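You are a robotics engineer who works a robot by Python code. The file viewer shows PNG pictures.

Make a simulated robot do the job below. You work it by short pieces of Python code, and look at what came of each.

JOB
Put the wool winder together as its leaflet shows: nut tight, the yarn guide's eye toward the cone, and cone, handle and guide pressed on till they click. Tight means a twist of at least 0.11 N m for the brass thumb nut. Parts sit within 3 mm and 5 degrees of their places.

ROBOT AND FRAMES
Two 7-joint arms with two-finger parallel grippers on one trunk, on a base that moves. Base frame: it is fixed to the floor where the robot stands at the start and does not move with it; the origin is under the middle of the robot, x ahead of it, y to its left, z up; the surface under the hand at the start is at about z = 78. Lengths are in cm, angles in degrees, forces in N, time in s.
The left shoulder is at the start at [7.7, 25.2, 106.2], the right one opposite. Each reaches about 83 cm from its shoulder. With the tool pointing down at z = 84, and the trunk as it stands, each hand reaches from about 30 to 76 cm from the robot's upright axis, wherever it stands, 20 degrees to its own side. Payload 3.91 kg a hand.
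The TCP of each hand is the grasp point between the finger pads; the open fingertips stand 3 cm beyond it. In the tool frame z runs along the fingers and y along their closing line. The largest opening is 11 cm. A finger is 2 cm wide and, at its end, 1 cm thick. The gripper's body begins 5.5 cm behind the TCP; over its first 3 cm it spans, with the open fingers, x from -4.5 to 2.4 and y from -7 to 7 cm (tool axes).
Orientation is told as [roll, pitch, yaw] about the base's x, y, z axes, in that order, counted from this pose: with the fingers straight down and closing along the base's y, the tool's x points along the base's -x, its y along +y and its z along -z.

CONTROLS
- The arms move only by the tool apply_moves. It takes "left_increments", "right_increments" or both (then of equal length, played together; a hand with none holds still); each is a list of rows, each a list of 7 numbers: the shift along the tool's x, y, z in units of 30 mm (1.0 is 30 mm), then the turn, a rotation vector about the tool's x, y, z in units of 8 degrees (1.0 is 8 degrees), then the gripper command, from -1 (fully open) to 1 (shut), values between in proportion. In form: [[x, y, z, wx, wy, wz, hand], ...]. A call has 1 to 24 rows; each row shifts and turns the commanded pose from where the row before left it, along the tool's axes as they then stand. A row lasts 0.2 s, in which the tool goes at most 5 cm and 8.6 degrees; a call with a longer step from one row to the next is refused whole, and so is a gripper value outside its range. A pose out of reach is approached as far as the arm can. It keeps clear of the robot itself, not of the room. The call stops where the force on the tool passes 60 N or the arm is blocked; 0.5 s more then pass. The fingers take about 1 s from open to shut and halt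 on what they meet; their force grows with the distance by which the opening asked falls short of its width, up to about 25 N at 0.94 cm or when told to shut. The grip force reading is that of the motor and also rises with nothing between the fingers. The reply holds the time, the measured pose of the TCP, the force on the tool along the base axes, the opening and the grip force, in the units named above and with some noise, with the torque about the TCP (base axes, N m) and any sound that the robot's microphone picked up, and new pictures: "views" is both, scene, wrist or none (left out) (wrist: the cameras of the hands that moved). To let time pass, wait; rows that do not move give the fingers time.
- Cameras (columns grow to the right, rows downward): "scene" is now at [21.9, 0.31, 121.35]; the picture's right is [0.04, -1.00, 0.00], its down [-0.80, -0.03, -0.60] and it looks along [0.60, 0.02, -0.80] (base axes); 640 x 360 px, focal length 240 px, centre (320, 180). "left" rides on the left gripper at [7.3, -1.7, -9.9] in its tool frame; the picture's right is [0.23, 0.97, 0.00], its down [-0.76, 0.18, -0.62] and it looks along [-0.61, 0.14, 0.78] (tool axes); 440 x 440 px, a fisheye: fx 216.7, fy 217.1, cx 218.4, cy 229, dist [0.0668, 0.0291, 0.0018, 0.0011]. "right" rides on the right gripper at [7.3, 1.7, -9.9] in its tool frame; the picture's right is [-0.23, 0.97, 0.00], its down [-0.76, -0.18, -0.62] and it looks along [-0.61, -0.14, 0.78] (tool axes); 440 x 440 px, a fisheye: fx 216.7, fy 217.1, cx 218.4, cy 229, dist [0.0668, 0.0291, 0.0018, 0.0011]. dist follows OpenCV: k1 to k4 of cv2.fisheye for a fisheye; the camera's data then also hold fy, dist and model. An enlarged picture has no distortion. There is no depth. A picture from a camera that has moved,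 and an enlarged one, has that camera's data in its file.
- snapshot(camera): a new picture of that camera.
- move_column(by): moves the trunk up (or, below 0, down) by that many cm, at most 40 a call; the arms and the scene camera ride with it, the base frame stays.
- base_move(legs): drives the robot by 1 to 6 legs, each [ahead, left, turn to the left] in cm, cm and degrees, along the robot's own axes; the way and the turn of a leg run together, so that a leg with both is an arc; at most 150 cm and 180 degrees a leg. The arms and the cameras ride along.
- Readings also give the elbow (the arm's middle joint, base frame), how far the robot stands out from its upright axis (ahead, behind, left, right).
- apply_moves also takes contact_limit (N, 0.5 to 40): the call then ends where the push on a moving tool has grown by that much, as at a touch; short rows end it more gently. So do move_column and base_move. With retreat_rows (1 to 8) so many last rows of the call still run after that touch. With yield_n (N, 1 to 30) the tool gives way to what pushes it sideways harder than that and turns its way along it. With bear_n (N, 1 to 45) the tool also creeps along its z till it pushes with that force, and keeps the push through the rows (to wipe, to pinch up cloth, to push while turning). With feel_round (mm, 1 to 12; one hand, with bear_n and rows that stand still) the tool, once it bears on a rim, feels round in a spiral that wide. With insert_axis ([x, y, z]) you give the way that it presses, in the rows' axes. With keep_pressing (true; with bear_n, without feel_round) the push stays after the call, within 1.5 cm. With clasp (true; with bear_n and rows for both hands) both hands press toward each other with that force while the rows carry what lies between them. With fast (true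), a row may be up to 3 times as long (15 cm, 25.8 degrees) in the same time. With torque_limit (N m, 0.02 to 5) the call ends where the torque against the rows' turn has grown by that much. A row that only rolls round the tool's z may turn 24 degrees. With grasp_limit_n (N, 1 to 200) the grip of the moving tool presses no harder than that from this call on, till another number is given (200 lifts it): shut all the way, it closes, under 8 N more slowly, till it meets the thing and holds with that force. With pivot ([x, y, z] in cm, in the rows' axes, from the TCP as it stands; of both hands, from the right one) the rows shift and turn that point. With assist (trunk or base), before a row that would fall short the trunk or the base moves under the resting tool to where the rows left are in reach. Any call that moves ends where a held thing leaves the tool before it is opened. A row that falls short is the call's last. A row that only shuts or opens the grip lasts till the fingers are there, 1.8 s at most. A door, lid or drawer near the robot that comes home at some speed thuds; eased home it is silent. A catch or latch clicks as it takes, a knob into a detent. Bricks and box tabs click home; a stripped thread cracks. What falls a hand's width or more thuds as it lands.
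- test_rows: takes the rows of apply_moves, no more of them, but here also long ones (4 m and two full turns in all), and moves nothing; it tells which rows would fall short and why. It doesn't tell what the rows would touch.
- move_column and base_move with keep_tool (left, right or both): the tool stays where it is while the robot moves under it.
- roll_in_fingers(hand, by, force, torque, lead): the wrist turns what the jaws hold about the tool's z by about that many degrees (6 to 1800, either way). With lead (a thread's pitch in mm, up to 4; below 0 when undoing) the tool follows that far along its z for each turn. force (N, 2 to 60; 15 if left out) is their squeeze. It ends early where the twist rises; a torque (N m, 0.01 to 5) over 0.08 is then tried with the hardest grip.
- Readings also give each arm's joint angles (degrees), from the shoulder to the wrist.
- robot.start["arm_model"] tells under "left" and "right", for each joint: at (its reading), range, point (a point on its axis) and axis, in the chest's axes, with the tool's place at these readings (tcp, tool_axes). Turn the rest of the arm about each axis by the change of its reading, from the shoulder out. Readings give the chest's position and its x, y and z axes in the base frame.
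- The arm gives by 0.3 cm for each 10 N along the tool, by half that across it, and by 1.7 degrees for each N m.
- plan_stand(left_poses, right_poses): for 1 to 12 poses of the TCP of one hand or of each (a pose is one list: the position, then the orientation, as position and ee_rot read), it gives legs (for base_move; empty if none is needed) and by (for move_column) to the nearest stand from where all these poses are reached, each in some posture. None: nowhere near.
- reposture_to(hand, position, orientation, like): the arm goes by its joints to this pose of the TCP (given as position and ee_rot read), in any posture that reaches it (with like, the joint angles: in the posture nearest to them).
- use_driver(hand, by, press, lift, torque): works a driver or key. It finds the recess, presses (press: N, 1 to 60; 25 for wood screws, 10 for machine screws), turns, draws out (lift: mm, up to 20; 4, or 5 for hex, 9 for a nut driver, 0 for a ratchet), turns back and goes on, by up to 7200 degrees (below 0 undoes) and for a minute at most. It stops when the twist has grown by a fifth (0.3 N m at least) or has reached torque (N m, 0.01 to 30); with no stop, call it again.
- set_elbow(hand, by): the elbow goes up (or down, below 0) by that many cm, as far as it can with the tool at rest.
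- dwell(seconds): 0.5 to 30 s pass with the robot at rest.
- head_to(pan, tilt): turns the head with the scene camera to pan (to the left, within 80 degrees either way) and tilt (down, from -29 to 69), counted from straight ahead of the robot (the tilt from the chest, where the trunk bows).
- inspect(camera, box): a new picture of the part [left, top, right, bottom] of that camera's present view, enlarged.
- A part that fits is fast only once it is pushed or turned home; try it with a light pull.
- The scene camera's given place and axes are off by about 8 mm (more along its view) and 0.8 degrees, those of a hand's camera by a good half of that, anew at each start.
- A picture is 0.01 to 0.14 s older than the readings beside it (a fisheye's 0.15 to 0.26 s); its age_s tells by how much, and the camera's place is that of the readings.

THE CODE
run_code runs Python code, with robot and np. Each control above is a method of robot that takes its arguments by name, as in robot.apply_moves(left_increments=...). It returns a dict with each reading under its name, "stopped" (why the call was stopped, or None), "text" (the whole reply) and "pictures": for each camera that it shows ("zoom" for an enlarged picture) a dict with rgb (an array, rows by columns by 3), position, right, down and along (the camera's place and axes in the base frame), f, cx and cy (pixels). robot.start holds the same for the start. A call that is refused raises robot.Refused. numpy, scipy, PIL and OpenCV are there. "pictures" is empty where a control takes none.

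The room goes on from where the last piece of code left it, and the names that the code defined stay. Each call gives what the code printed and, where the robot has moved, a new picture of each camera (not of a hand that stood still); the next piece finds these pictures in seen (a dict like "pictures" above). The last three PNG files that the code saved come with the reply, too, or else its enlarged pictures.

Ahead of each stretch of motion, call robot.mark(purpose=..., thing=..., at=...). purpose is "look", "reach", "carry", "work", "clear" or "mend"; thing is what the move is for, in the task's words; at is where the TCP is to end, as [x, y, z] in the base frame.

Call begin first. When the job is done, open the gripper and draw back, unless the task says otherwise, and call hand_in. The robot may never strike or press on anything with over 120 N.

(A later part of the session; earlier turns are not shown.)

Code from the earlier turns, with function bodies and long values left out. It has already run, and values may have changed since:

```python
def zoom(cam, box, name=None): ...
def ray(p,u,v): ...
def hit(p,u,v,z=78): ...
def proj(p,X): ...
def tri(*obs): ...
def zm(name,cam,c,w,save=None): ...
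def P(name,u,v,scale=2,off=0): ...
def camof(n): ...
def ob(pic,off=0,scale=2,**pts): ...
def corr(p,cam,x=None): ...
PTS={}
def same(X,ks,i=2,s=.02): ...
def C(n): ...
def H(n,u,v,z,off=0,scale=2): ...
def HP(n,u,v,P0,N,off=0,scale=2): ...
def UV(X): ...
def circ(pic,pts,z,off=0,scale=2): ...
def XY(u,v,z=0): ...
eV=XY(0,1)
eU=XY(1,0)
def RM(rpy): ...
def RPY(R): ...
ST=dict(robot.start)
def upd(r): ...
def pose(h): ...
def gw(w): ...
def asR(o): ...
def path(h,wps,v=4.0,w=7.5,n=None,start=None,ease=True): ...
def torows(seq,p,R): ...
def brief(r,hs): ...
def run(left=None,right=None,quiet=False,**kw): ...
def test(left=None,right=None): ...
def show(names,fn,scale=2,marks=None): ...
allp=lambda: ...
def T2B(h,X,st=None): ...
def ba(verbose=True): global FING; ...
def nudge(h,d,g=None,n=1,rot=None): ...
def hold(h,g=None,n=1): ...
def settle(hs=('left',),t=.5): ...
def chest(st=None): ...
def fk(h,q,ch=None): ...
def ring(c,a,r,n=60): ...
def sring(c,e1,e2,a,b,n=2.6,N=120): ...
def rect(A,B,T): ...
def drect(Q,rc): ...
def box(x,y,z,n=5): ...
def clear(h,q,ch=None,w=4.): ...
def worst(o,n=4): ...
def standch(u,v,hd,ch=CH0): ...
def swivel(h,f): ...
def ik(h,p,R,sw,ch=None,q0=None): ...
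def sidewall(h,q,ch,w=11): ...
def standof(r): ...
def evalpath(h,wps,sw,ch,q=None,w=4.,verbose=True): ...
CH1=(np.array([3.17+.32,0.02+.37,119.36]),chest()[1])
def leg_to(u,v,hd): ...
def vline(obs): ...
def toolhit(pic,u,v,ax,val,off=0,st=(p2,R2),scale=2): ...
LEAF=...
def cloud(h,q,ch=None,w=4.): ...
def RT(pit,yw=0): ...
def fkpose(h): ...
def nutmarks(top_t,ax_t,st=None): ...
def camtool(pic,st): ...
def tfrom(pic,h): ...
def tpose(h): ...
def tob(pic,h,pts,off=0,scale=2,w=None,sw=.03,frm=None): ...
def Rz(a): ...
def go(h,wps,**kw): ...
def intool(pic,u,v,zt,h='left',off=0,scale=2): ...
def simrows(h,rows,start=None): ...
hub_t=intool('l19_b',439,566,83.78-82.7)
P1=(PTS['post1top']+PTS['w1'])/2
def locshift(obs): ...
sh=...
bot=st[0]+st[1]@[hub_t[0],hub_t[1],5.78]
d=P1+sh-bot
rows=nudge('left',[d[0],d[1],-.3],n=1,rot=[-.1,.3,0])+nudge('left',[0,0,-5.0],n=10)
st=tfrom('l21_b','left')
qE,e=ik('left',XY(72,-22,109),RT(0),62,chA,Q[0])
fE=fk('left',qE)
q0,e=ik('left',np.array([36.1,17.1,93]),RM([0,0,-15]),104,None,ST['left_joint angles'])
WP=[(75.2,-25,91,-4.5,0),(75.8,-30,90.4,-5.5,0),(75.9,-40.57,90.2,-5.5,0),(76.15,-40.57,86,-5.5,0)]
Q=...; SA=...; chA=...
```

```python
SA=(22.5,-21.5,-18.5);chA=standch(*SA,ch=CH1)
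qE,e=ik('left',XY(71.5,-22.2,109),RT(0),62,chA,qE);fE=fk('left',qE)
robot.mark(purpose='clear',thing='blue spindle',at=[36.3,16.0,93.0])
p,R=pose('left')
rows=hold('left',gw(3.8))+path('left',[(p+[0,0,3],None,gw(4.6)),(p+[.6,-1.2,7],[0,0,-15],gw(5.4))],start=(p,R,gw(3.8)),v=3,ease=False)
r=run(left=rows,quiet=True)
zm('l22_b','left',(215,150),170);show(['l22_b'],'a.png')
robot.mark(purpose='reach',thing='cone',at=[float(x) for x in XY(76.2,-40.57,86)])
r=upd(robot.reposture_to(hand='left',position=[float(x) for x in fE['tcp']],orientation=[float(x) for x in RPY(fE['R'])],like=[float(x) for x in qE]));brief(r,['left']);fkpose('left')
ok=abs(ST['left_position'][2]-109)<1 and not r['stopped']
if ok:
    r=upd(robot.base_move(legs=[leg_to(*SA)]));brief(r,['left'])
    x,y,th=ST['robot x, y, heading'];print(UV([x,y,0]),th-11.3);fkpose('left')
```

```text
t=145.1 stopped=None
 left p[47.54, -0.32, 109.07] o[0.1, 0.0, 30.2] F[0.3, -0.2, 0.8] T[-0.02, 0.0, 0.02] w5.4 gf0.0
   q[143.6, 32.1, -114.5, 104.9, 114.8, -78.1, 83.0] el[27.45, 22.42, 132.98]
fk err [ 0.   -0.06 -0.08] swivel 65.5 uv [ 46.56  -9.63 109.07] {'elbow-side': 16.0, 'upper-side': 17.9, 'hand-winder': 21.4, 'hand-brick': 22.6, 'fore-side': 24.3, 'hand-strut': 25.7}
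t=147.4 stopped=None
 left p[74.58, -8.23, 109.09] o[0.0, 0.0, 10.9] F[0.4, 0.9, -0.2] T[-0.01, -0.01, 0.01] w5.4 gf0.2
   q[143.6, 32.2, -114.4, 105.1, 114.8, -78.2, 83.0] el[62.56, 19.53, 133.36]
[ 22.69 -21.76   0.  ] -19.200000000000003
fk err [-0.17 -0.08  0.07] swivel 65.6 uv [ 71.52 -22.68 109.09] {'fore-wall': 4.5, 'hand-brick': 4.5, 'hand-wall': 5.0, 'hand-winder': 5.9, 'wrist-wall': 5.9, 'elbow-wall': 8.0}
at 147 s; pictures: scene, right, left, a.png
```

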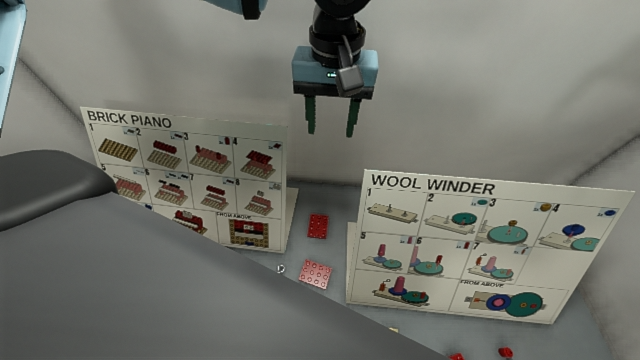

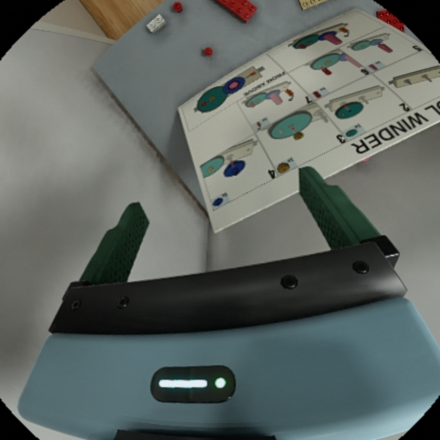

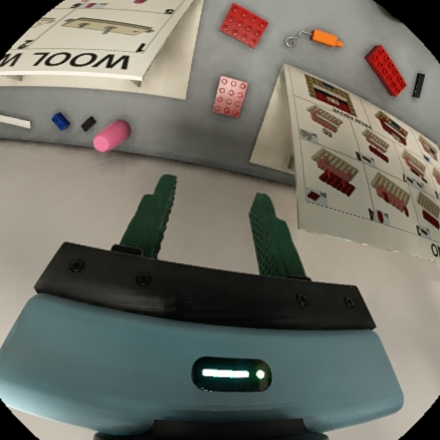

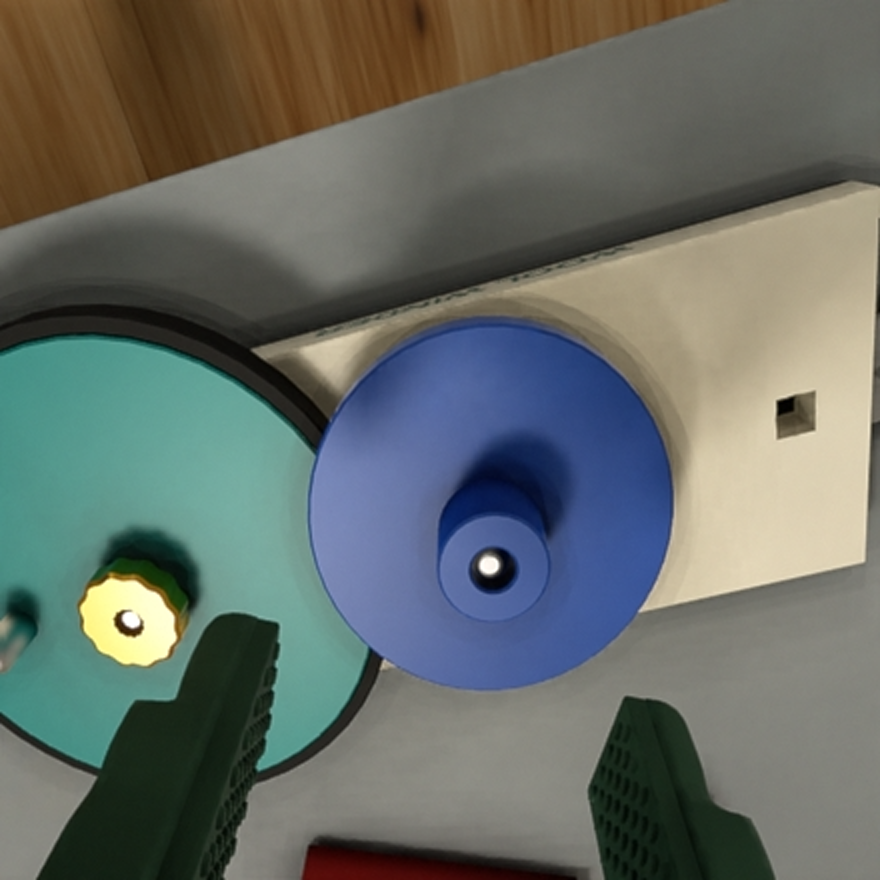

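```python
c,r_,e=circ('l10_c',[(1350,241),(1420,257),(1490,305),(1530,360),(1543,410)],78,off=880);print('base',UV(np.r_[c,78]),r_,e)
for z in(86.6,86.8,87.0,87.2):
    c,r_,e=circ('l10_c',[(985,661),(917,700),(960,770),(1060,822),(1214,795),(1150,715)],z,off=880);c2,r2_,e2=circ('l8_n',[(228,519),(187,555),(215,615),(268,638),(305,600),(280,542)],z)
    print(z,UV(np.r_[c,z]),r_,UV(np.r_[c2,z]),r2_)
WP=[(73.3,-22.3,102,-1.5,0),(74.6,-22.6,95,-3,0),(75.3,-24.5,91.0,-4.3,0),(75.8,-30,90.4,-5,0),(75.85,-36,90.5,-5,0),(75.9,-40.57,90.5,-5,0)]
Q=evalpath('left',WP,63,None,w=5.4)
```

```text
base [ 76.69 -40.72  78.  ] 2.19 [ 0.   -0.   -0.    0.01 -0.  ]
86.6 [ 76.83 -40.8   86.6 ] 1.358 [ 76.56 -40.66  86.6 ] 1.331
86.8 [ 76.55 -40.59  86.8 ] 1.319 [ 76.49 -40.56  86.8 ] 1.323
87.0 [ 76.28 -40.37  87.  ] 1.279 [ 76.41 -40.46  87.  ] 1.315
87.2 [ 76.   -40.16  87.2 ] 1.239 [ 76.34 -40.36  87.2 ] 1.308
(73.3, -22.3, 102) 0.0 [ 138.   32. -120.  105.  107.  -70.   84.] {'fore-wall': 3.0, 'hand-wall': 3.2, 'hand-brick': 3.4, 'wrist-wall': 4.3}
(74.6, -22.6, 95) 0.0 [ 130.   30. -122.  103.   98.  -65.   86.] {'fore-wall': 2.0, 'hand-wall': 2.1, 'hand-brick': 2.6, 'hand-winder': 2.8}
(75.3, -24.5, 91.0) 0.0 [ 124.   26. -122.   98.   94.  -62.   88.] {'hand-winder': 1.5, 'hand-wall': 1.5, 'fore-wall': 1.5, 'wrist-wall': 2.9}
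(75.8, -30, 90.4) 0.0 [ 121.   17. -120.   88.   96.  -63.   88.] {'hand-wall': 1.1, 'fore-wall': 1.3, 'hand-winder': 1.5, 'wrist-wall': 2.5}
(75.85, -36, 90.5) 0.0 [ 119.    7. -119.   77.   99.  -65.   85.] {'hand-wall': 1.0, 'hand-winder': 1.4, 'fore-wall': 1.6, 'wrist-wall': 2.4}
(75.9, -40.57, 90.5) 0.0 [ 117.   -1. -118.   65.  102.  -67.   82.] {'hand-wall': 1.0, 'hand-winder': 1.5, 'fore-wall': 2.1, 'wrist-wall': 2.4}
at 147 s; pictures: none, as the robot has not moved
```

```python
rows=path('left',[(XY(u,v,z),RT(p),None) for u,v,z,p,_ in WP],v=2.4)
print(len(rows));test(left=rows)
r=run(left=rows);settle();fkpose('left')
zm('l23_c','left',(215,175),120);st=tfrom('l23_c','left');print(UV(st[0]),RPY(st[1]))
show(['l23_c'],'a.png',2,marks=[XY(76.5,-40.57,86.83),ring(XY(76.5,-40.57,78),np.array([0,0,1.]),2.1)])
```

```text
17
every row is in reach
t=151.4 stopped=None
 left p[82.34, -25.13, 90.4] o[0.3, -5.0, 11.3] F[0.2, -0.3, 0.0] T[0.02, -0.03, 0.0] w5.4 gf0.2
   q[116.5, -0.8, -117.1, 64.8, 101.8, -67.4, 82.1] el[67.36, 0.06, 120.26]
 left joints allow a turn about the tool's z of: [250.0, -90.0]
t=151.9 stopped=None
 left p[82.35, -25.13, 90.41] o[0.3, -5.0, 11.3] F[-0.6, 0.6, 0.8] T[-0.01, 0.0, 0.02] w5.4 gf0.0
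   q[116.6, -0.8, -117.2, 64.9, 101.7, -67.4, 82.2] el[67.36, 0.06, 120.26]
fk err [ 0.01 -0.05  0.14] swivel 63.7 uv [ 75.83 -40.78  90.41] {'hand-wall': 1.1, 'hand-winder': 1.4, 'fore-wall': 2.2, 'wrist-wall': 2.5, 'fore-winder': 4.7, 'hand-strut': 5.3}
[ 75.64 -40.69  90.38] [ 0.31 -5.17 11.5 ]
at 152 s; pictures: scene, left, a.png
```

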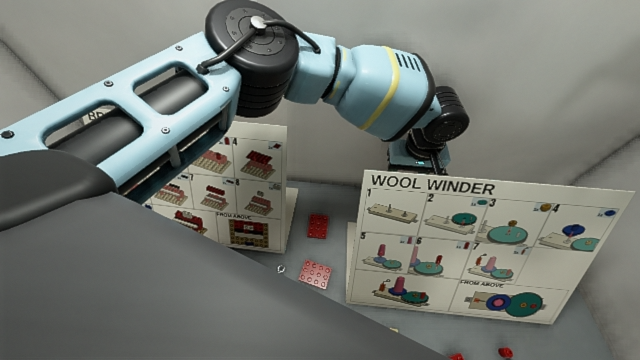

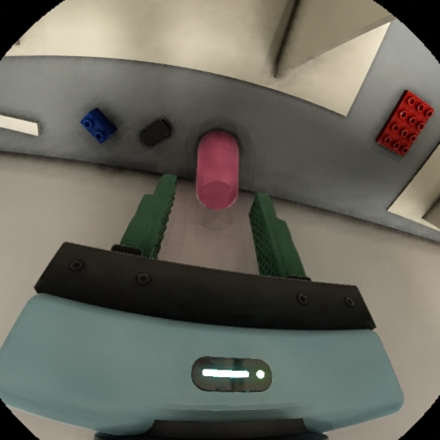

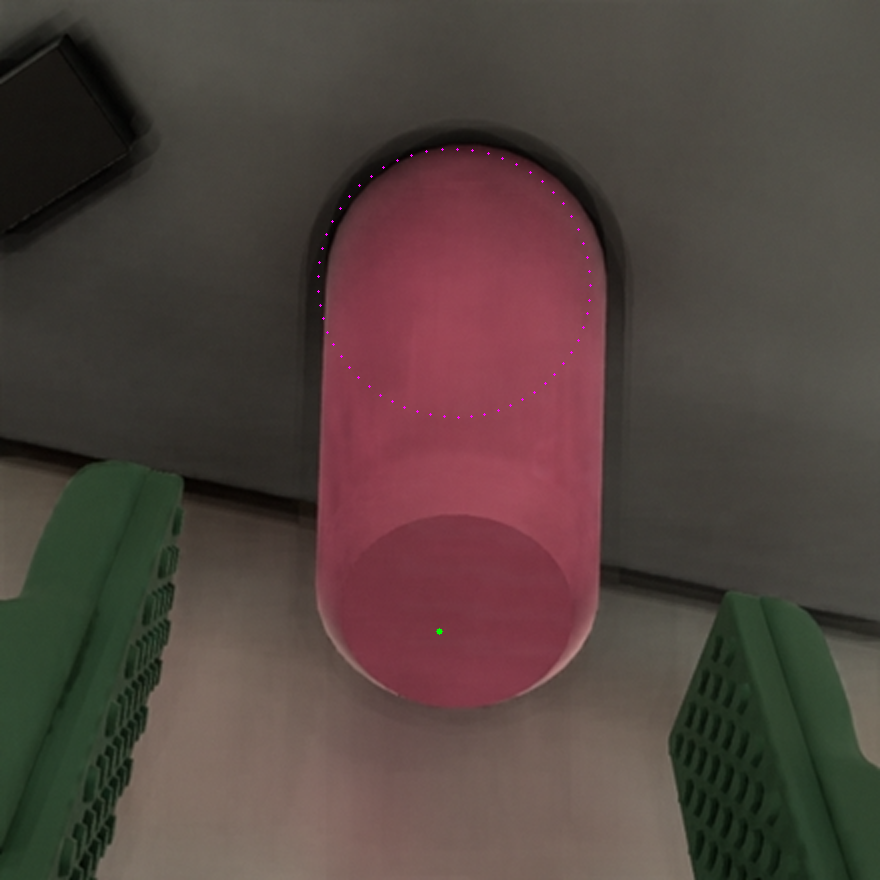

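```python
for z in(86.6,86.83): print(circ('l23_c',[(456,514),(340,612),(456,708),(572,612),(375,542),(540,545)],z),UV(H('l23_c',456,612,z)))
c,r_,e=circ('l23_c',[(465,144),(390,168),(340,230),(540,168),(595,235)],78);print(UV(np.r_[c,78]),r_)
ct=H('l23_c',456,612,86.8);rel=UV(ct)-UV(st[0]);print('cone top rel. TCP',rel)
duv=np.array([rel[0]-.35,rel[1],85.9-90.4]);d=XY(*duv);print(duv)
r=run(left=nudge('left',d*[.6,.9,.5],gw(5.0),n=2,rot=[-.3,0,0])+nudge('left',d*[.4,.1,.5],gw(4.6),n=2),contact_limit=4)
if not r['stopped']: r=run(left=hold('left',1.0))
fkpose('left')
zm('l24_c','left',(215,200),130);G_c=tfrom('l24_c','left');print(UV(G_c[0]),RPY(G_c[1]))
show(['l24_c'],'a.png',2,marks=[XY(76.5,-40.57,86.83),ring(XY(76.5,-40.57,78),np.array([0,0,1.]),2.1)])
```

```text
(array([ 82.86, -24.64]), np.float64(1.299), array([ 0.01, -0.  ,  0.01, -0.01, -0.01,  0.  ])) [ 76.37 -40.41  86.6 ]
(array([ 82.71, -24.7 ]), np.float64(1.277), array([ 0.01, -0.  ,  0.01, -0.01, -0.01,  0.  ])) [ 76.21 -40.45  86.83]
[ 76.39 -40.4   78.  ] 2.087
cone top rel. TCP [ 0.59  0.24 -3.58]
[ 0.24  0.24 -4.5 ]
t=154.2 stopped=None
 left p[82.51, -24.73, 85.97] o[-0.2, -5.1, 11.4] F[-0.7, 0.3, 0.2] T[0.01, -0.01, -0.04] w4.59 gf0.0
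   q[112.1, -1.5, -119.3, 62.1, 99.7, -63.7, 81.6] el[67.5, -0.36, 117.44]
 left joints allow a turn about the tool's z of: [250.0, -90.0]
t=154.7 stopped=None
 left p[82.53, -24.84, 85.85] o[-0.2, -5.1, 11.4] F[0.2, 0.8, 0.2] T[0.02, 0.02, -0.04] w3.52 gf25.2
   q[112.0, -1.6, -119.3, 62.0, 99.6, -63.7, 81.5] el[67.26, -0.37, 117.41]
 left joints allow a turn about the tool's z of: [250.0, -90.0]
fk err [0.03 0.06 0.14] swivel 63.8 uv [ 76.06 -40.53  85.85] {'hand-wall': 0.8, 'fore-wall': 2.0, 'wrist-wall': 2.2, 'fore-winder': 2.4, 'hand-winder': 3.8, 'hand-strut': 4.5}
[ 75.95 -40.44  85.9 ] [-0.04 -5.09 11.5 ]
at 155 s; pictures: scene, left, a.png
```

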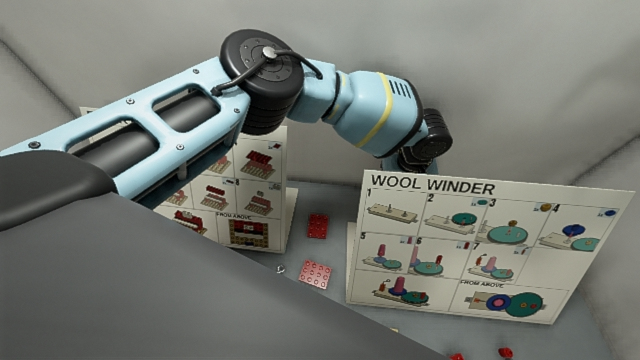

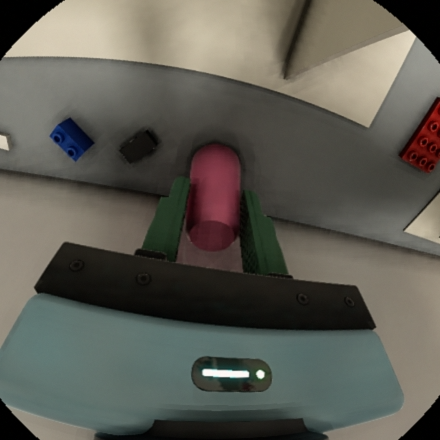

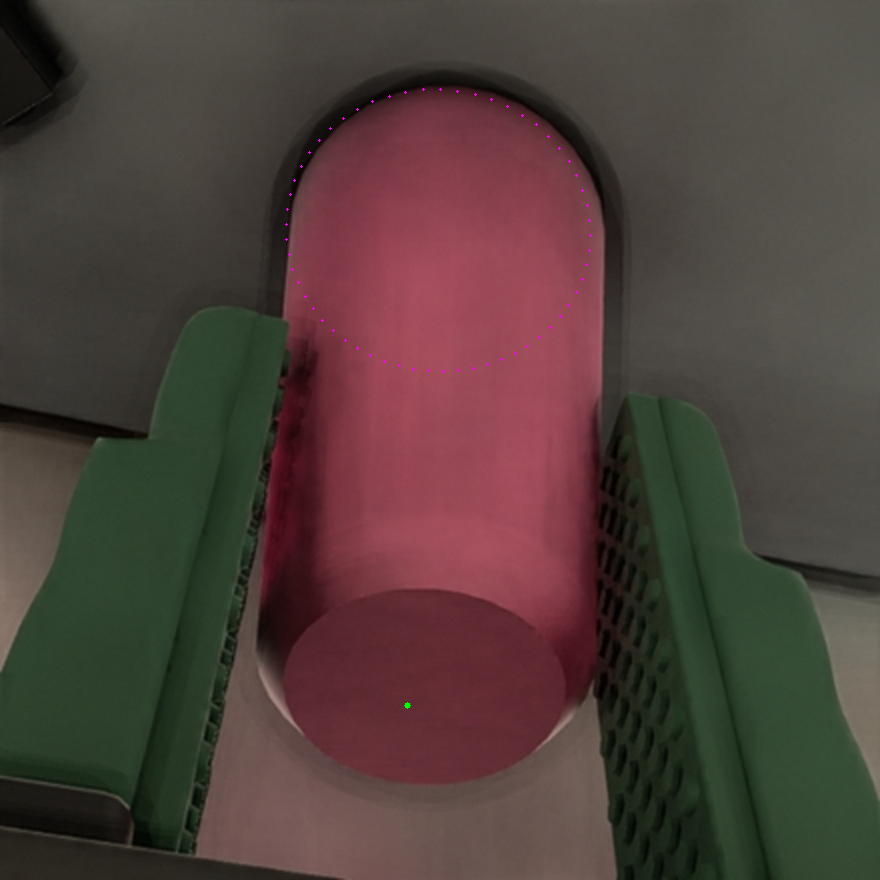

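```python
robot.mark(purpose='carry',thing='cone',at=[36.0,17.1,90.7])
WP=[(75.95,-40.2,87.4,-5,0),(75.85,-35,88.6,-5,0),(75.7,-29.5,89.2,-5,0),(75.3,-24.5,91,-4.3,0),(74.6,-22.6,95,-3,0),(73.2,-22.3,102,-1.5,0),(69.5,-22,109,0,0)]
rows=path('left',[(XY(u,v,z),RT(p),None) for u,v,z,p,_ in WP],v=2.5)
r=run(left=rows);fkpose('left')
zm('l25_c','left',(215,200),130);zm('s25_c','scene',(333,150),110)
show(['l25_c'],'a.png');show(['s25_c'],'b.png')
```

```text
t=158.6 stopped=None
 left p[72.44, -7.83, 109.13] o[0.1, 0.1, 11.4] F[0.0, -0.5, -0.8] T[-0.02, 0.0, -0.02] w3.52 gf25.4
   q[144.1, 34.3, -114.4, 110.0, 114.4, -77.5, 86.1] el[61.9, 20.61, 133.48]
 left joints allow a turn about the tool's z of: [260.0, -100.0]
fk err [-0.07 -0.03  0.02] swivel 66.0 uv [ 69.5  -21.87 109.13] {'hand-winder': 5.2, 'hand-brick': 5.6, 'fore-wall': 5.9, 'hand-wall': 6.9, 'wrist-wall': 7.8, 'elbow-wall': 8.4}
at 159 s; pictures: scene, left, a.png, b.png
```

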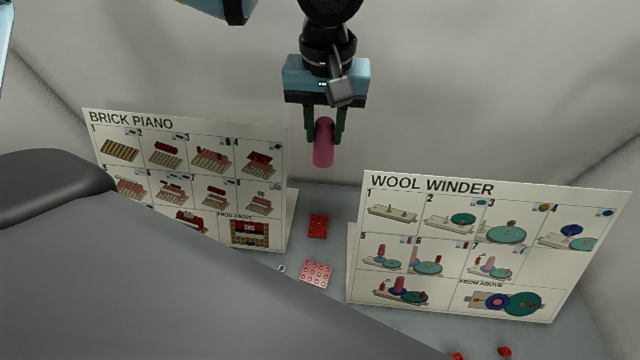

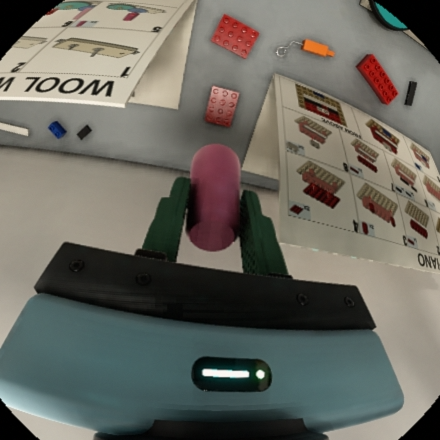

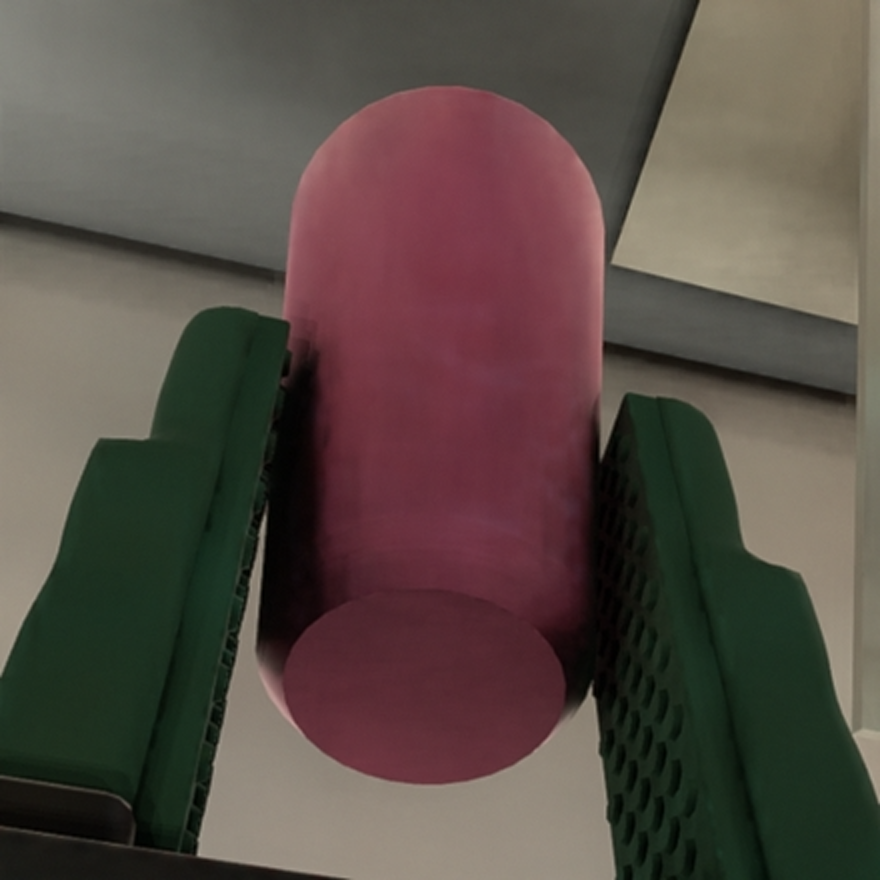

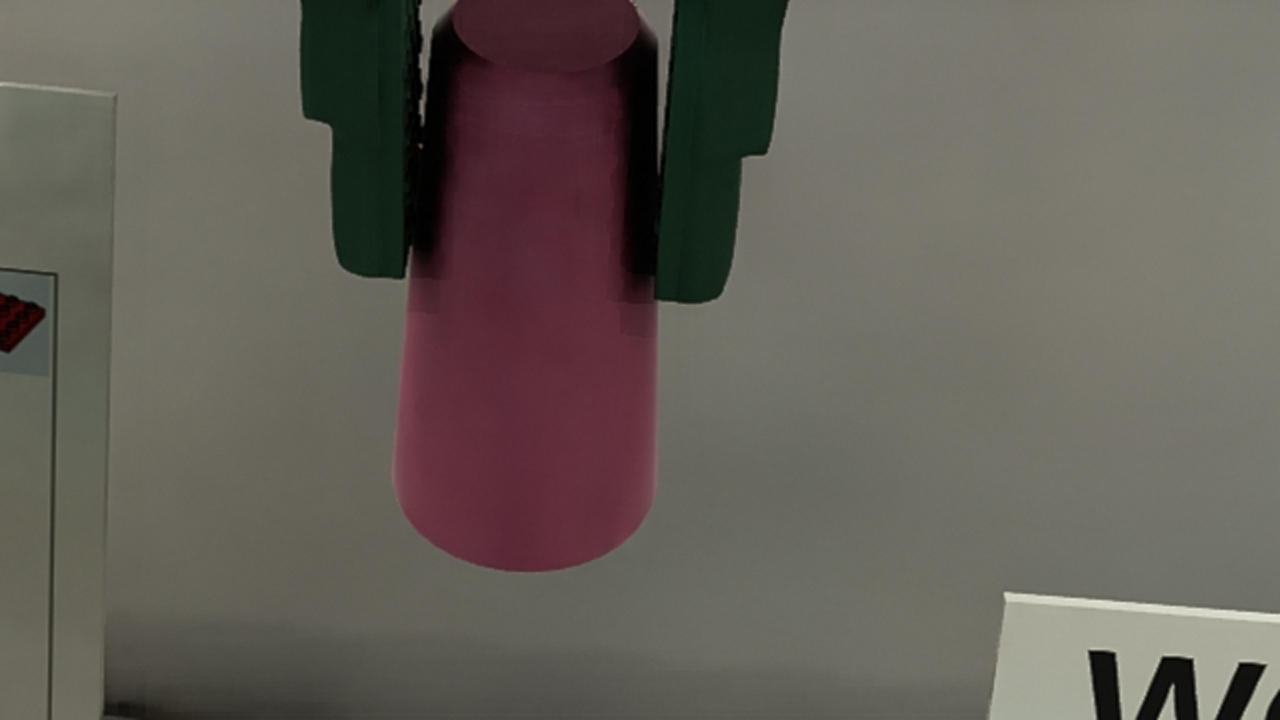

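```python
for pic,off,pts in(('s_guide',0,[(301,492),(522,447),(499,384),(284,424)]),('l_guide',880,[(1533,372),(1248,384),(1266,492),(1546,479)]),('l12_n',0,[(424,102),(237,8),(203,83),(387,177)]),('l8_g',880,[(1582,343),(1461,312),(1430,388),(1553,416)])):
    Q=np.array([H(pic,u,v,79.6,off) for u,v in pts]);print(pic,Q[:,:2].round(2).tolist(),Q.mean(0),np.linalg.norm(Q-np.roll(Q,1,0),axis=1))
for pic,off,pts in(('s_guide',0,[(211,502),(207,469)]),('l_guide',880,[(1643,380),(1648,433)]),('l12_n',0,[(481,153),(466,185)])):
    print(pic,[H(pic,u,v,79.2,off)[:2] for u,v in pts])
print('eye',H('s_guide',652,318,78.85),H('l_guide',1075,560,78.85,880),H('l8_g',1305,435,78.85,880),'top',H('s_guide',696,322,78.85),'far',H('s_guide',652,288,78.85),PTS['bend'])
print('handle',PTS['htop'],circ('s_tan',[(989,422),(1000,450),(1030,472),(1062,480)],78.0))
```

```text
s_guide [[52.24, 3.36], [53.44, -0.58], [54.88, -0.13], [53.76, 3.77]] [53.58  1.6  79.6 ] [1.58 4.12 1.51 4.06]
l_guide [[52.23, 3.38], [53.34, -0.59], [54.94, -0.19], [53.8, 3.81]] [53.58  1.6  79.6 ] [1.63 4.12 1.65 4.15]
l12_n [[52.06, 3.34], [53.18, -0.52], [54.78, -0.09], [53.73, 3.84]] [53.44  1.64 79.6 ] [1.73 4.02 1.66 4.07]
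l8_g [[52.12, 3.25], [53.18, -0.55], [54.75, -0.32], [53.6, 3.63]] [53.41  1.5  79.6 ] [1.53 3.95 1.59 4.11]
s_guide [array([52.23,  4.99]), array([52.97,  5.13])]
l_guide [array([52.16,  4.94]), array([52.94,  5.15])]
l12_n [array([52.16,  5.  ]), array([52.87,  5.24])]
eye [57.23 -3.03 78.85] [57.08 -3.02 78.85] [57.   -3.1  78.85] top [57.18 -3.87 78.85] far [57.99 -3.03 78.85] [54.56 -2.19 78.94]
handle [ 46.22 -35.17  82.2 ] (array([ 46.2 , -35.16]), np.float64(0.904), array([-0.  ,  0.01, -0.01,  0.01]))
at 159 s; pictures: none, as the robot has not moved
```

```python
GC=np.array([53.52,1.6,78.8]);ga=np.array([.27,-.963,0]);ga/=np.linalg.norm(ga);gn=np.array([0,0,1.]);ge=np.cross(gn,ga)
def toolR(a,e,n,th,s):
    t=np.radians(th);z=-np.cos(t)*n-np.sin(t)*a;y=s*e;return np.stack([np.cross(y,z),y,z],1)
SQ=PTS['sq'].copy();Up=np.array([0,0,1.])
def iks(h,p,R,sw,ch,seeds):
    b=min((ik(h,p,R,sw,ch,s) for s in seeds),key=lambda t:round(t[1],2));return b
for SB in((0.5,-24,0),(5,-24,0),(5,-24,-10)):
  chB=standch(*SB,ch=CH1);print('stand',SB,sidewall('right',ST['right_joint angles'],chB))
  for s in(1,-1):
    for th in(45,):
      R1=toolR(ga,ge,gn,th,s);p1=GC-.3*ga+[0,0,.1]-3*R1[:,2]
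      R2_=toolR(Up,-eV,eU,th,s);p2_=SQ+[0,0,1.8]-3*R2_[:,2]
      for nm,p_,R_ in(('pick',p1,R1),('place',p2_,R2_)):
        for sw in(60,85):
          q,e=iks('left',p_,R_,sw,chB,[[110,30,-110,90,90,-70,q7] for q7 in(-120,0,120)]);print(' ',s,nm,sw,round(e,1),q.round(0),worst(clear('left',q,chB,3),2))
  for sw in(65,85):
    q,e=iks('left',np.array([46.2,-35.17,83]),RM([0,0,-10]),sw,chB,[[110,0,-110,70,90,-70,80]]);print('  handle L',sw,round(e,1),q.round(0),worst(clear('left',q,chB,3),2))
```

```text
stand (0.5, -24, 0) (5.2, 20.2)
  1 pick 60 0.0 [ 102.   -5. -128.   54.   86.  -96.  -22.] {'hand-brick': 3.1, 'wrist-winder': 3.2}
  1 pick 85 0.0 [  92.   -0. -106.   54.   63. -108.  -25.] {'hand-brick': 3.1, 'wrist-winder': 3.3}
  1 place 60 0.0 [ 107.   47. -124.   73.  116.  -96. -161.] {'hand-brick': 6.4, 'elbow-side': 7.9}
  1 place 85 0.0 [  86.   51.  -87.   73.   97. -111. -157.] {'hand-brick': 6.4, 'elbow-side': 7.9}
  -1 pick 60 0.0 [ 102.   -5. -128.   54.   86.  -96.  158.] {'hand-brick': 3.1, 'wrist-winder': 3.2}
  -1 pick 85 0.0 [  92.   -0. -106.   54.   63. -108.  155.] {'hand-brick': 3.1, 'wrist-winder': 3.3}
  -1 place 60 0.0 [ 107.   47. -124.   73.  -64.   96. -161.] {'elbow-side': 7.9, 'fore-side': 9.8}
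  -1 place 85 0.0 [  86.   51.  -87.   73.  -83.  111. -157.] {'elbow-side': 7.9, 'fore-side': 8.5}
  handle L 65 1.2 [ 105.  -23. -116.   66.   94.  -64.   68.] {'hand-winder': 9.9, 'fore-strut': 12.3}
  handle L 85 0.2 [  98.  -23. -107.   62.   84.  -73.   67.] {'hand-winder': 9.8, 'fore-strut': 11.7}
stand (5, -24, 0) (5.2, 16.6)
  1 pick 60 0.0 [ 105.   -2. -128.   69.   88.  -96.  -12.] {'wrist-winder': 2.8, 'hand-brick': 3.1}
  1 pick 85 0.0 [  93.    4. -107.   69.   66. -110.  -15.] {'wrist-winder': 2.9, 'hand-brick': 3.1}
  1 place 60 0.0 [ 110.   54. -127.   86.  114.  -93. -156.] {'elbow-side': 5.3, 'hand-brick': 6.4}
  1 place 85 0.0 [  82.   58.  -84.   86.   97. -109. -151.] {'elbow-side': 5.1, 'hand-brick': 6.4}
  -1 pick 60 0.0 [ 105.   -2. -128.   69.   88.  -96.  168.] {'wrist-winder': 2.8, 'hand-brick': 3.1}
  -1 pick 85 0.0 [  93.    4. -107.   69.   66. -110.  165.] {'wrist-winder': 2.9, 'hand-brick': 3.1}
  -1 place 60 0.0 [ 110.   54. -127.   86.  -66.   93. -156.] {'elbow-side': 5.3, 'fore-side': 7.8}
  -1 place 85 0.0 [  82.   58.  -84.   86.  -83.  109. -151.] {'elbow-side': 5.1, 'fore-side': 6.5}
  handle L 65 1.3 [ 106.  -23. -115.   74.   91.  -64.   77.] {'hand-winder': 9.8, 'fore-strut': 10.7}
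  handle L 85 0.0 [  99.  -23. -109.   71.   83.  -73.   76.] {'hand-winder': 9.8, 'fore-strut': 10.2}
stand (5, -24, -10) (2.4, 20.5)
  1 pick 60 0.0 [ 107.   11. -129.   82.   88.  -95.   -3.] {'wrist-winder': 2.5, 'hand-brick': 3.1}
  1 pick 85 0.0 [  92.   19. -105.   82.   69. -112.   -6.] {'wrist-winder': 2.6, 'hand-brick': 3.1}
  1 place 60 0.0 [ 113.   71. -130.   95.  111.  -90. -154.] {'elbow-side': 4.3, 'hand-brick': 6.4}
  1 place 85 0.0 [  55.   72.  -57.   95.   95. -109. -149.] {'elbow-side': 4.0, 'fore-side': 5.9}
  -1 pick 60 1.2 [ 106.   11. -128.   79.   89.  -96.  172.] {'wrist-winder': 2.1, 'hand-brick': 2.5}
  -1 pick 85 0.4 [  91.   19. -103.   82.   67. -113.  172.] {'wrist-winder': 2.5, 'hand-brick': 2.9}
  -1 place 60 0.0 [ 113.   71. -130.   95.  -69.   90. -154.] {'elbow-side': 4.3, 'fore-side': 6.9}
  -1 place 85 0.0 [  55.   72.  -57.   95.  -85.  109. -149.] {'elbow-side': 4.0, 'fore-side': 5.9}
  handle L 65 0.0 [ 112.  -17. -121.   81.   95.  -60.   85.] {'fore-strut': 9.8, 'hand-winder': 9.8}
  handle L 85 0.0 [ 100.  -12. -108.   81.   81.  -73.   85.] {'fore-strut': 8.7, 'hand-winder': 9.8}
at 159 s; pictures: none, as the robot has not moved
```

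```python
for SB in((2,-24,-8),(1,-25,-8),(0,-24,-12)):
  chB=standch(*SB,ch=CH1);print('stand',SB,sidewall('right',ST['right_joint angles'],chB))
  R1=toolR(ga,ge,gn,45,-1);p1=GC-.3*ga+[0,0,.1]-3*R1[:,2];R2_=toolR(Up,-eV,eU,45,-1);p2_=SQ+[0,0,1.8]-3*R2_[:,2]
  for nm,p_,R_,q7 in(('cone',np.r_[P1[:2],93],RM([0,-5,20]),100),('handle',np.array([46.2,-35.17,83]),RM([0,0,0]),80),('pin',np.array([38.3,5.56,87]),RM([0,0,60]),120),('pick',p1,R1,150),('place',p2_,R2_,20)):
    for sw in(66,85):
      q,e=ik('left',p_,R_,sw,chB,[110,30,-110,90,90,-70,q7]);print(' ',nm,sw,round(e,1),q.round(0),worst(clear('left',q,chB,3),2))
```

```text
stand (2, -24, -8) (2.9, 22.2)
  cone 66 1.6 [ 152.   87. -147.  138.   74.  -77.   69.] {'elbow-side': 0.5, 'upper-side': 5.5}
  cone 85 0.1 [ 154.   91. -147.  138.   74.  -78.   66.] {'elbow-side': 0.4, 'upper-side': 5.4}
  handle 66 0.0 [ 110.  -18. -120.   74.   97.  -61.   87.] {'hand-winder': 10.3, 'fore-strut': 10.8}
  handle 85 0.0 [ 100.  -13. -107.   74.   82.  -73.   87.] {'fore-strut': 9.9, 'hand-winder': 10.3}
  pin 66 0.0 [ 126.   57. -135.  134.   72.  -61.  135.] {'elbow-side': 8.0, 'upper-side': 11.2}
  pin 85 0.0 [ 95.  65. -99. 134.  68. -78. 129.] {'elbow-side': 6.2, 'upper-side': 9.2}
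  pick 66 0.0 [ 102.   10. -122.   72.   82.  -99.  169.] {'wrist-winder': 2.8, 'hand-brick': 3.1}
  pick 85 0.0 [  92.   14. -105.   72.   66. -111.  166.] {'wrist-winder': 2.9, 'hand-brick': 3.1}
  place 66 0.0 [ 102.   65. -115.   86.  109.  -97.   25.] {'elbow-side': 5.4, 'fore-side': 7.5}
  place 85 0.0 [  71.   66.  -72.   86.   96. -110.   28.] {'elbow-side': 5.6, 'fore-side': 6.9}
stand (1, -25, -8) (1.9, 23.1)
  cone 66 1.7 [ 153.   87. -147.  135.   75.  -77.   66.] {'elbow-side': 1.5, 'upper-side': 6.5}
  cone 85 0.1 [ 154.   91. -147.  136.   75.  -78.   64.] {'elbow-side': 1.4, 'upper-side': 6.4}
  handle 66 0.0 [ 110.  -16. -120.   75.   97.  -61.   87.] {'hand-winder': 10.3, 'fore-strut': 10.9}
  handle 85 0.0 [ 100.  -12. -107.   75.   82.  -73.   86.] {'fore-strut': 10.0, 'hand-winder': 10.3}
  pin 66 0.0 [ 127.   58. -135.  132.   73.  -61.  132.] {'elbow-side': 8.4, 'upper-side': 11.7}
  pin 85 0.0 [ 94.  66. -98. 132.  69. -78. 126.] {'elbow-side': 6.8, 'upper-side': 9.8}
  pick 66 0.0 [ 102.   11. -122.   71.   81.  -99.  167.] {'wrist-winder': 2.8, 'hand-brick': 3.1}
  pick 85 0.0 [  92.   15. -104.   71.   65. -110.  164.] {'wrist-winder': 3.0, 'hand-brick': 3.1}
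  place 66 0.0 [ 101.   65. -114.   82.  108.  -98.   22.] {'elbow-side': 6.7, 'fore-side': 8.5}
  place 85 0.0 [  72.   65.  -73.   82.   95. -111.   25.] {'elbow-side': 6.9, 'fore-side': 7.9}
stand (0, -24, -12) (3.0, 25.8)
  cone 66 0.0 [ 21. 105. -23. 137.  78. -62.  69.] {'elbow-side': 1.4, 'upper-side': 6.6}
  cone 85 0.0 [ 126.   96. -119.  137.   74.  -79.   64.] {'elbow-side': 1.1, 'upper-side': 6.1}
  handle 66 0.0 [ 110.  -13. -120.   76.   97.  -61.   88.] {'hand-winder': 10.3, 'fore-strut': 10.8}
  handle 85 0.0 [ 100.   -8. -106.   76.   82.  -73.   88.] {'fore-strut': 9.9, 'hand-winder': 10.3}
  pin 66 0.0 [ 128.   62. -138.  134.   72.  -61.  134.] {'elbow-side': 8.2, 'upper-side': 11.5}
  pin 85 0.0 [ 91.  70. -95. 134.  68. -78. 127.] {'elbow-side': 6.5, 'upper-side': 9.5}
  pick 66 0.0 [ 102.   15. -122.   72.   82.  -99.  169.] {'wrist-winder': 2.8, 'hand-brick': 3.1}
  pick 85 0.0 [  92.   19. -103.   72.   66. -110.  165.] {'wrist-winder': 2.9, 'hand-brick': 3.1}
  place 66 0.0 [ 100.   69. -112.   84.  108.  -97.   24.] {'elbow-side': 6.1, 'fore-side': 8.0}
  place 85 0.0 [  65.   69.  -65.   84.   95. -110.   26.] {'elbow-side': 6.2, 'fore-side': 7.5}
at 159 s; pictures: none, as the robot has not moved
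```

```python
for SB in((-3,-25.5,-2),(-3,-25,-5),(-1,-26,-2),(-4,-24.5,-8)):
  chB=standch(*SB,ch=CH1);print('stand',SB,sidewall('right',ST['right_joint angles'],chB))
  for nm,p_,R_,q7 in(('cone',np.r_[P1[:2],94],RM([0,-5,20]),100),('handle',np.array([46.2,-35.17,83]),RM([0,0,0]),80),('pick',p1,R1,150),('place',p2_,R2_,20)):
    for sw in(68,):
      q,e=ik('left',p_,R_,sw,chB,[110,30,-110,90,90,-70,q7]);print(' ',nm,sw,round(e,1),q.round(0),worst(clear('left',q,chB,3),2))
```

```text
stand (-3, -25.5, -2) (3.0, 23.6)
  cone 68 0.0 [ 149.   68. -145.  124.   86.  -64.   62.] {'elbow-side': 2.9, 'upper-side': 7.5}
  handle 68 0.0 [ 107.  -22. -119.   61.  100.  -64.   72.] {'hand-winder': 10.3, 'fore-strut': 12.9}
  pick 68 0.0 [  98.   -2. -119.   47.   76.  -99.  151.] {'hand-brick': 3.1, 'wrist-winder': 3.5}
  place 68 0.0 [  99.   48. -110.   63.  108. -104.   15.] {'wrist-brick': 10.5, 'elbow-side': 10.8}
stand (-3, -25, -5) (2.8, 25.3)
  cone 68 0.3 [ 152.   73. -147.  126.   83.  -67.   63.] {'elbow-side': 2.2, 'upper-side': 6.9}
  handle 68 0.0 [ 107.  -19. -119.   63.   99.  -64.   75.] {'hand-winder': 10.3, 'fore-strut': 12.5}
  pick 68 0.0 [  99.    3. -119.   53.   77.  -99.  154.] {'hand-brick': 3.1, 'wrist-winder': 3.3}
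  place 68 0.0 [  99.   53. -110.   67.  108. -103.   17.] {'elbow-side': 9.7, 'wrist-brick': 10.4}
stand (-1, -26, -2) (2.5, 22.4)
  cone 68 0.2 [ 151.   71. -147.  127.   83.  -66.   63.] {'elbow-side': 2.6, 'upper-side': 7.4}
  handle 68 0.0 [ 108.  -21. -119.   67.   98.  -64.   77.] {'hand-winder': 10.3, 'fore-strut': 12.1}
  pick 68 0.0 [  99.    2. -120.   56.   77.  -99.  156.] {'hand-brick': 3.1, 'wrist-winder': 3.2}
  place 68 0.0 [ 100.   52. -111.   69.  108. -102.   17.] {'elbow-side': 9.7, 'wrist-brick': 10.4}
stand (-4, -24.5, -8) (3.5, 27.5)
  cone 68 0.7 [ 153.   78. -147.  127.   82.  -70.   63.] {'elbow-side': 2.0, 'upper-side': 6.6}
  handle 68 0.0 [ 107.  -16. -118.   64.   99.  -64.   76.] {'hand-winder': 10.3, 'fore-strut': 12.4}
  pick 68 0.0 [  99.    6. -118.   54.   77.  -99.  155.] {'hand-brick': 3.1, 'wrist-winder': 3.3}
  place 68 0.0 [  98.   57. -109.   68.  109. -102.   17.] {'elbow-side': 9.4, 'wrist-brick': 10.4}
at 159 s; pictures: none, as the robot has not moved
```

```python
SB=(-2.5,-25.0,-1.0)
for t in np.linspace(0,1,6):
    s=np.array([22.7,-21.8,-19.2])*(1-t)+t*np.array(SB);ch=standch(*s,ch=CH1);f=fk('left',ST['left_joint angles'],ch)
    cb=UV(f['tcp']+f['R']@[0,0,8])
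    print(worst(clear('left',ST['left_joint angles'],ch,3.5),2),sidewall('right',ST['right_joint angles'],ch),cb,[round(float(drect(cb[None],rc)[0]),1) for rc in LEAF.values()])
r=upd(robot.base_move(legs=[leg_to(*SB)]));brief(r,['left'])
x,y,th=ST['robot x, y, heading'];print(UV([x,y,0]),th-11.3, UV(ST['left_position']))
# the cone in the hand
top_pts=[(424,588),(284,686),(424,784),(565,686),(325,617),(525,617)];bot_pts=[(445,86),(360,112),(300,180),(530,112),(590,175)]
c,r_,e=circ('l24_c',top_pts,86.75);ct=G_c[1].T@(np.r_[c,86.75]-G_c[0]);print(ct,r_,e)
c,r_,e=circ('l24_c',bot_pts,78.0);cb=G_c[1].T@(np.r_[c,78]-G_c[0]);print(cb,r_,e)
```

```text
{'hand-winder': 5.3, 'hand-brick': 5.4} (3.5, 11.1) [ 69.69 -22.04 100.75] [9.1, 7.7, 17.0]
{'hand-winder': 6.0, 'hand-brick': 8.3} (3.2, 12.8) [ 64.57 -19.7  100.75] [9.4, 8.2, 17.8]
{'hand-winder': 9.4, 'hand-brick': 12.8} (3.0, 15.0) [ 59.26 -17.36 100.75] [12.0, 11.3, 20.0]
{'hand-winder': 14.0, 'hand-brick': 17.2} (3.1, 17.5) [ 53.76 -15.05 100.75] [16.0, 15.7, 22.4]
{'elbow-side': 17.4, 'hand-winder': 19.0} (3.4, 20.4) [ 48.08 -12.78 100.75] [20.7, 20.7, 25.4]
{'elbow-side': 15.9, 'upper-side': 17.8} (3.9, 22.5) [ 42.21 -10.55 100.75] [25.8, 25.8, 29.5]
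t=160.8 stopped=None
 left p[43.13, -2.25, 109.2] o[0.0, 0.2, 29.5] F[1.1, 0.1, -0.2] T[0.0, 0.02, -0.02] w3.52 gf25.1
   q[144.1, 34.3, -114.4, 110.0, 114.3, -77.5, 86.1] el[24.45, 21.47, 133.48]
[ -2.29 -25.19   0.  ] -0.9000000000000004 [ 41.85 -10.66 109.2 ]
[-0.51  0.02 -0.81] 1.291 [ 0.    0.01  0.   -0.01 -0.02  0.02]
[0.14 0.01 7.91] 2.164 [ 0.02 -0.01  0.   -0.01  0.  ]
at 161 s; pictures: scene, right, left
```

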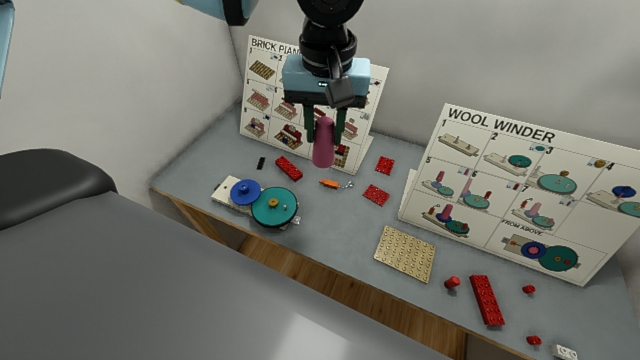

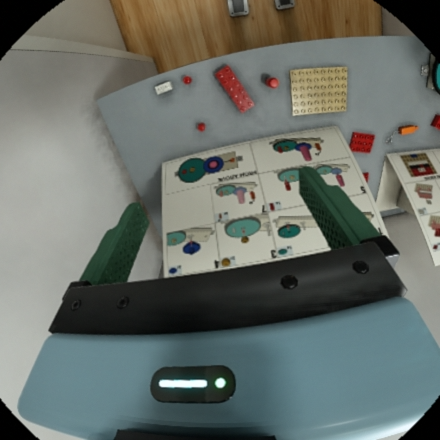

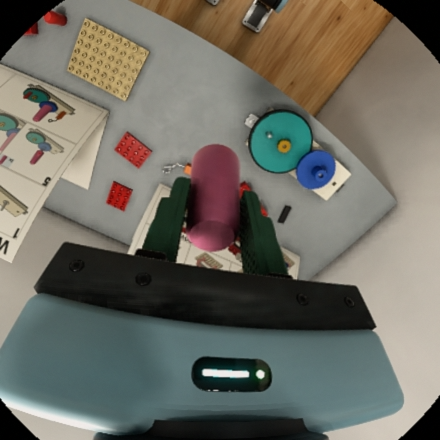

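```python
cone_ax=G_c[1].T@[0,0,-1.];cone_bot=np.array([.22,.01,7.9]);print(cone_ax)
Rc=Rz(50-11.5)@G_c[1];tg=np.array([P1[0],P1[1],86.2])-Rc@cone_bot;print(tg,RPY(Rc))
rows=path('left',[(tg+[2,-4.5,4.5],Rc,None),(tg,Rc,None)],v=3.2)
test(left=rows)
r=run(left=rows);settle();fkpose('left')
zm('l26_c','left',(215,170),150);st=tfrom('l26_c','left');print(st[0],RPY(st[1]))
ez=np.array([0,0,1.])
show(['l26_c'],'a.png',3,marks=[ring(np.r_[P1[:2],82.85],ez,4.0),ring(st[0]+st[1]@cone_bot,st[1]@cone_ax,2.1),PTS['sq']])
show([zm('s26','scene',(245,180),80)],'b.png',2,marks=[ring(np.r_[P1[:2],82.85],ez,4.0),ring(st[0]+st[1]@cone_bot,st[1]@cone_ax,2.1),PTS['sq']])
```

```text
[0.09 0.   1.  ]
[35.71 16.74 94.09] [-0.04 -5.09 50.  ]
every row is in reach
t=163.3 stopped=None
 left p[35.58, 16.87, 93.92] o[0.0, -5.0, 49.9] F[0.2, 0.0, 0.2] T[0.02, 0.02, 0.0] w3.52 gf24.5
   q[129.8, 69.7, -122.8, 123.7, 81.5, -74.0, 93.3] el[10.8, 33.12, 121.59]
 left joints allow a turn about the tool's z of: [260.0, -80.0]
t=163.8 stopped=None
 left p[35.55, 16.84, 93.93] o[0.0, -5.2, 49.9] F[0.5, 1.0, 0.2] T[0.03, 0.0, -0.04] w3.52 gf24.5
   q[129.8, 69.7, -122.8, 123.7, 81.5, -74.0, 93.4] el[10.8, 33.12, 121.59]
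fk err [0.07 0.19 0.06] swivel 76.4 uv [38.16  9.55 93.93] {'elbow-side': 2.3, 'upper-side': 6.7, 'fore-side': 7.9, 'hand-brick': 22.1, 'hand-side': 24.9, 'wrist-side': 27.0}
[35.47 17.01 94.13] [-0.01 -5.1  49.86]
at 164 s; pictures: scene, left, a.png, b.png
```

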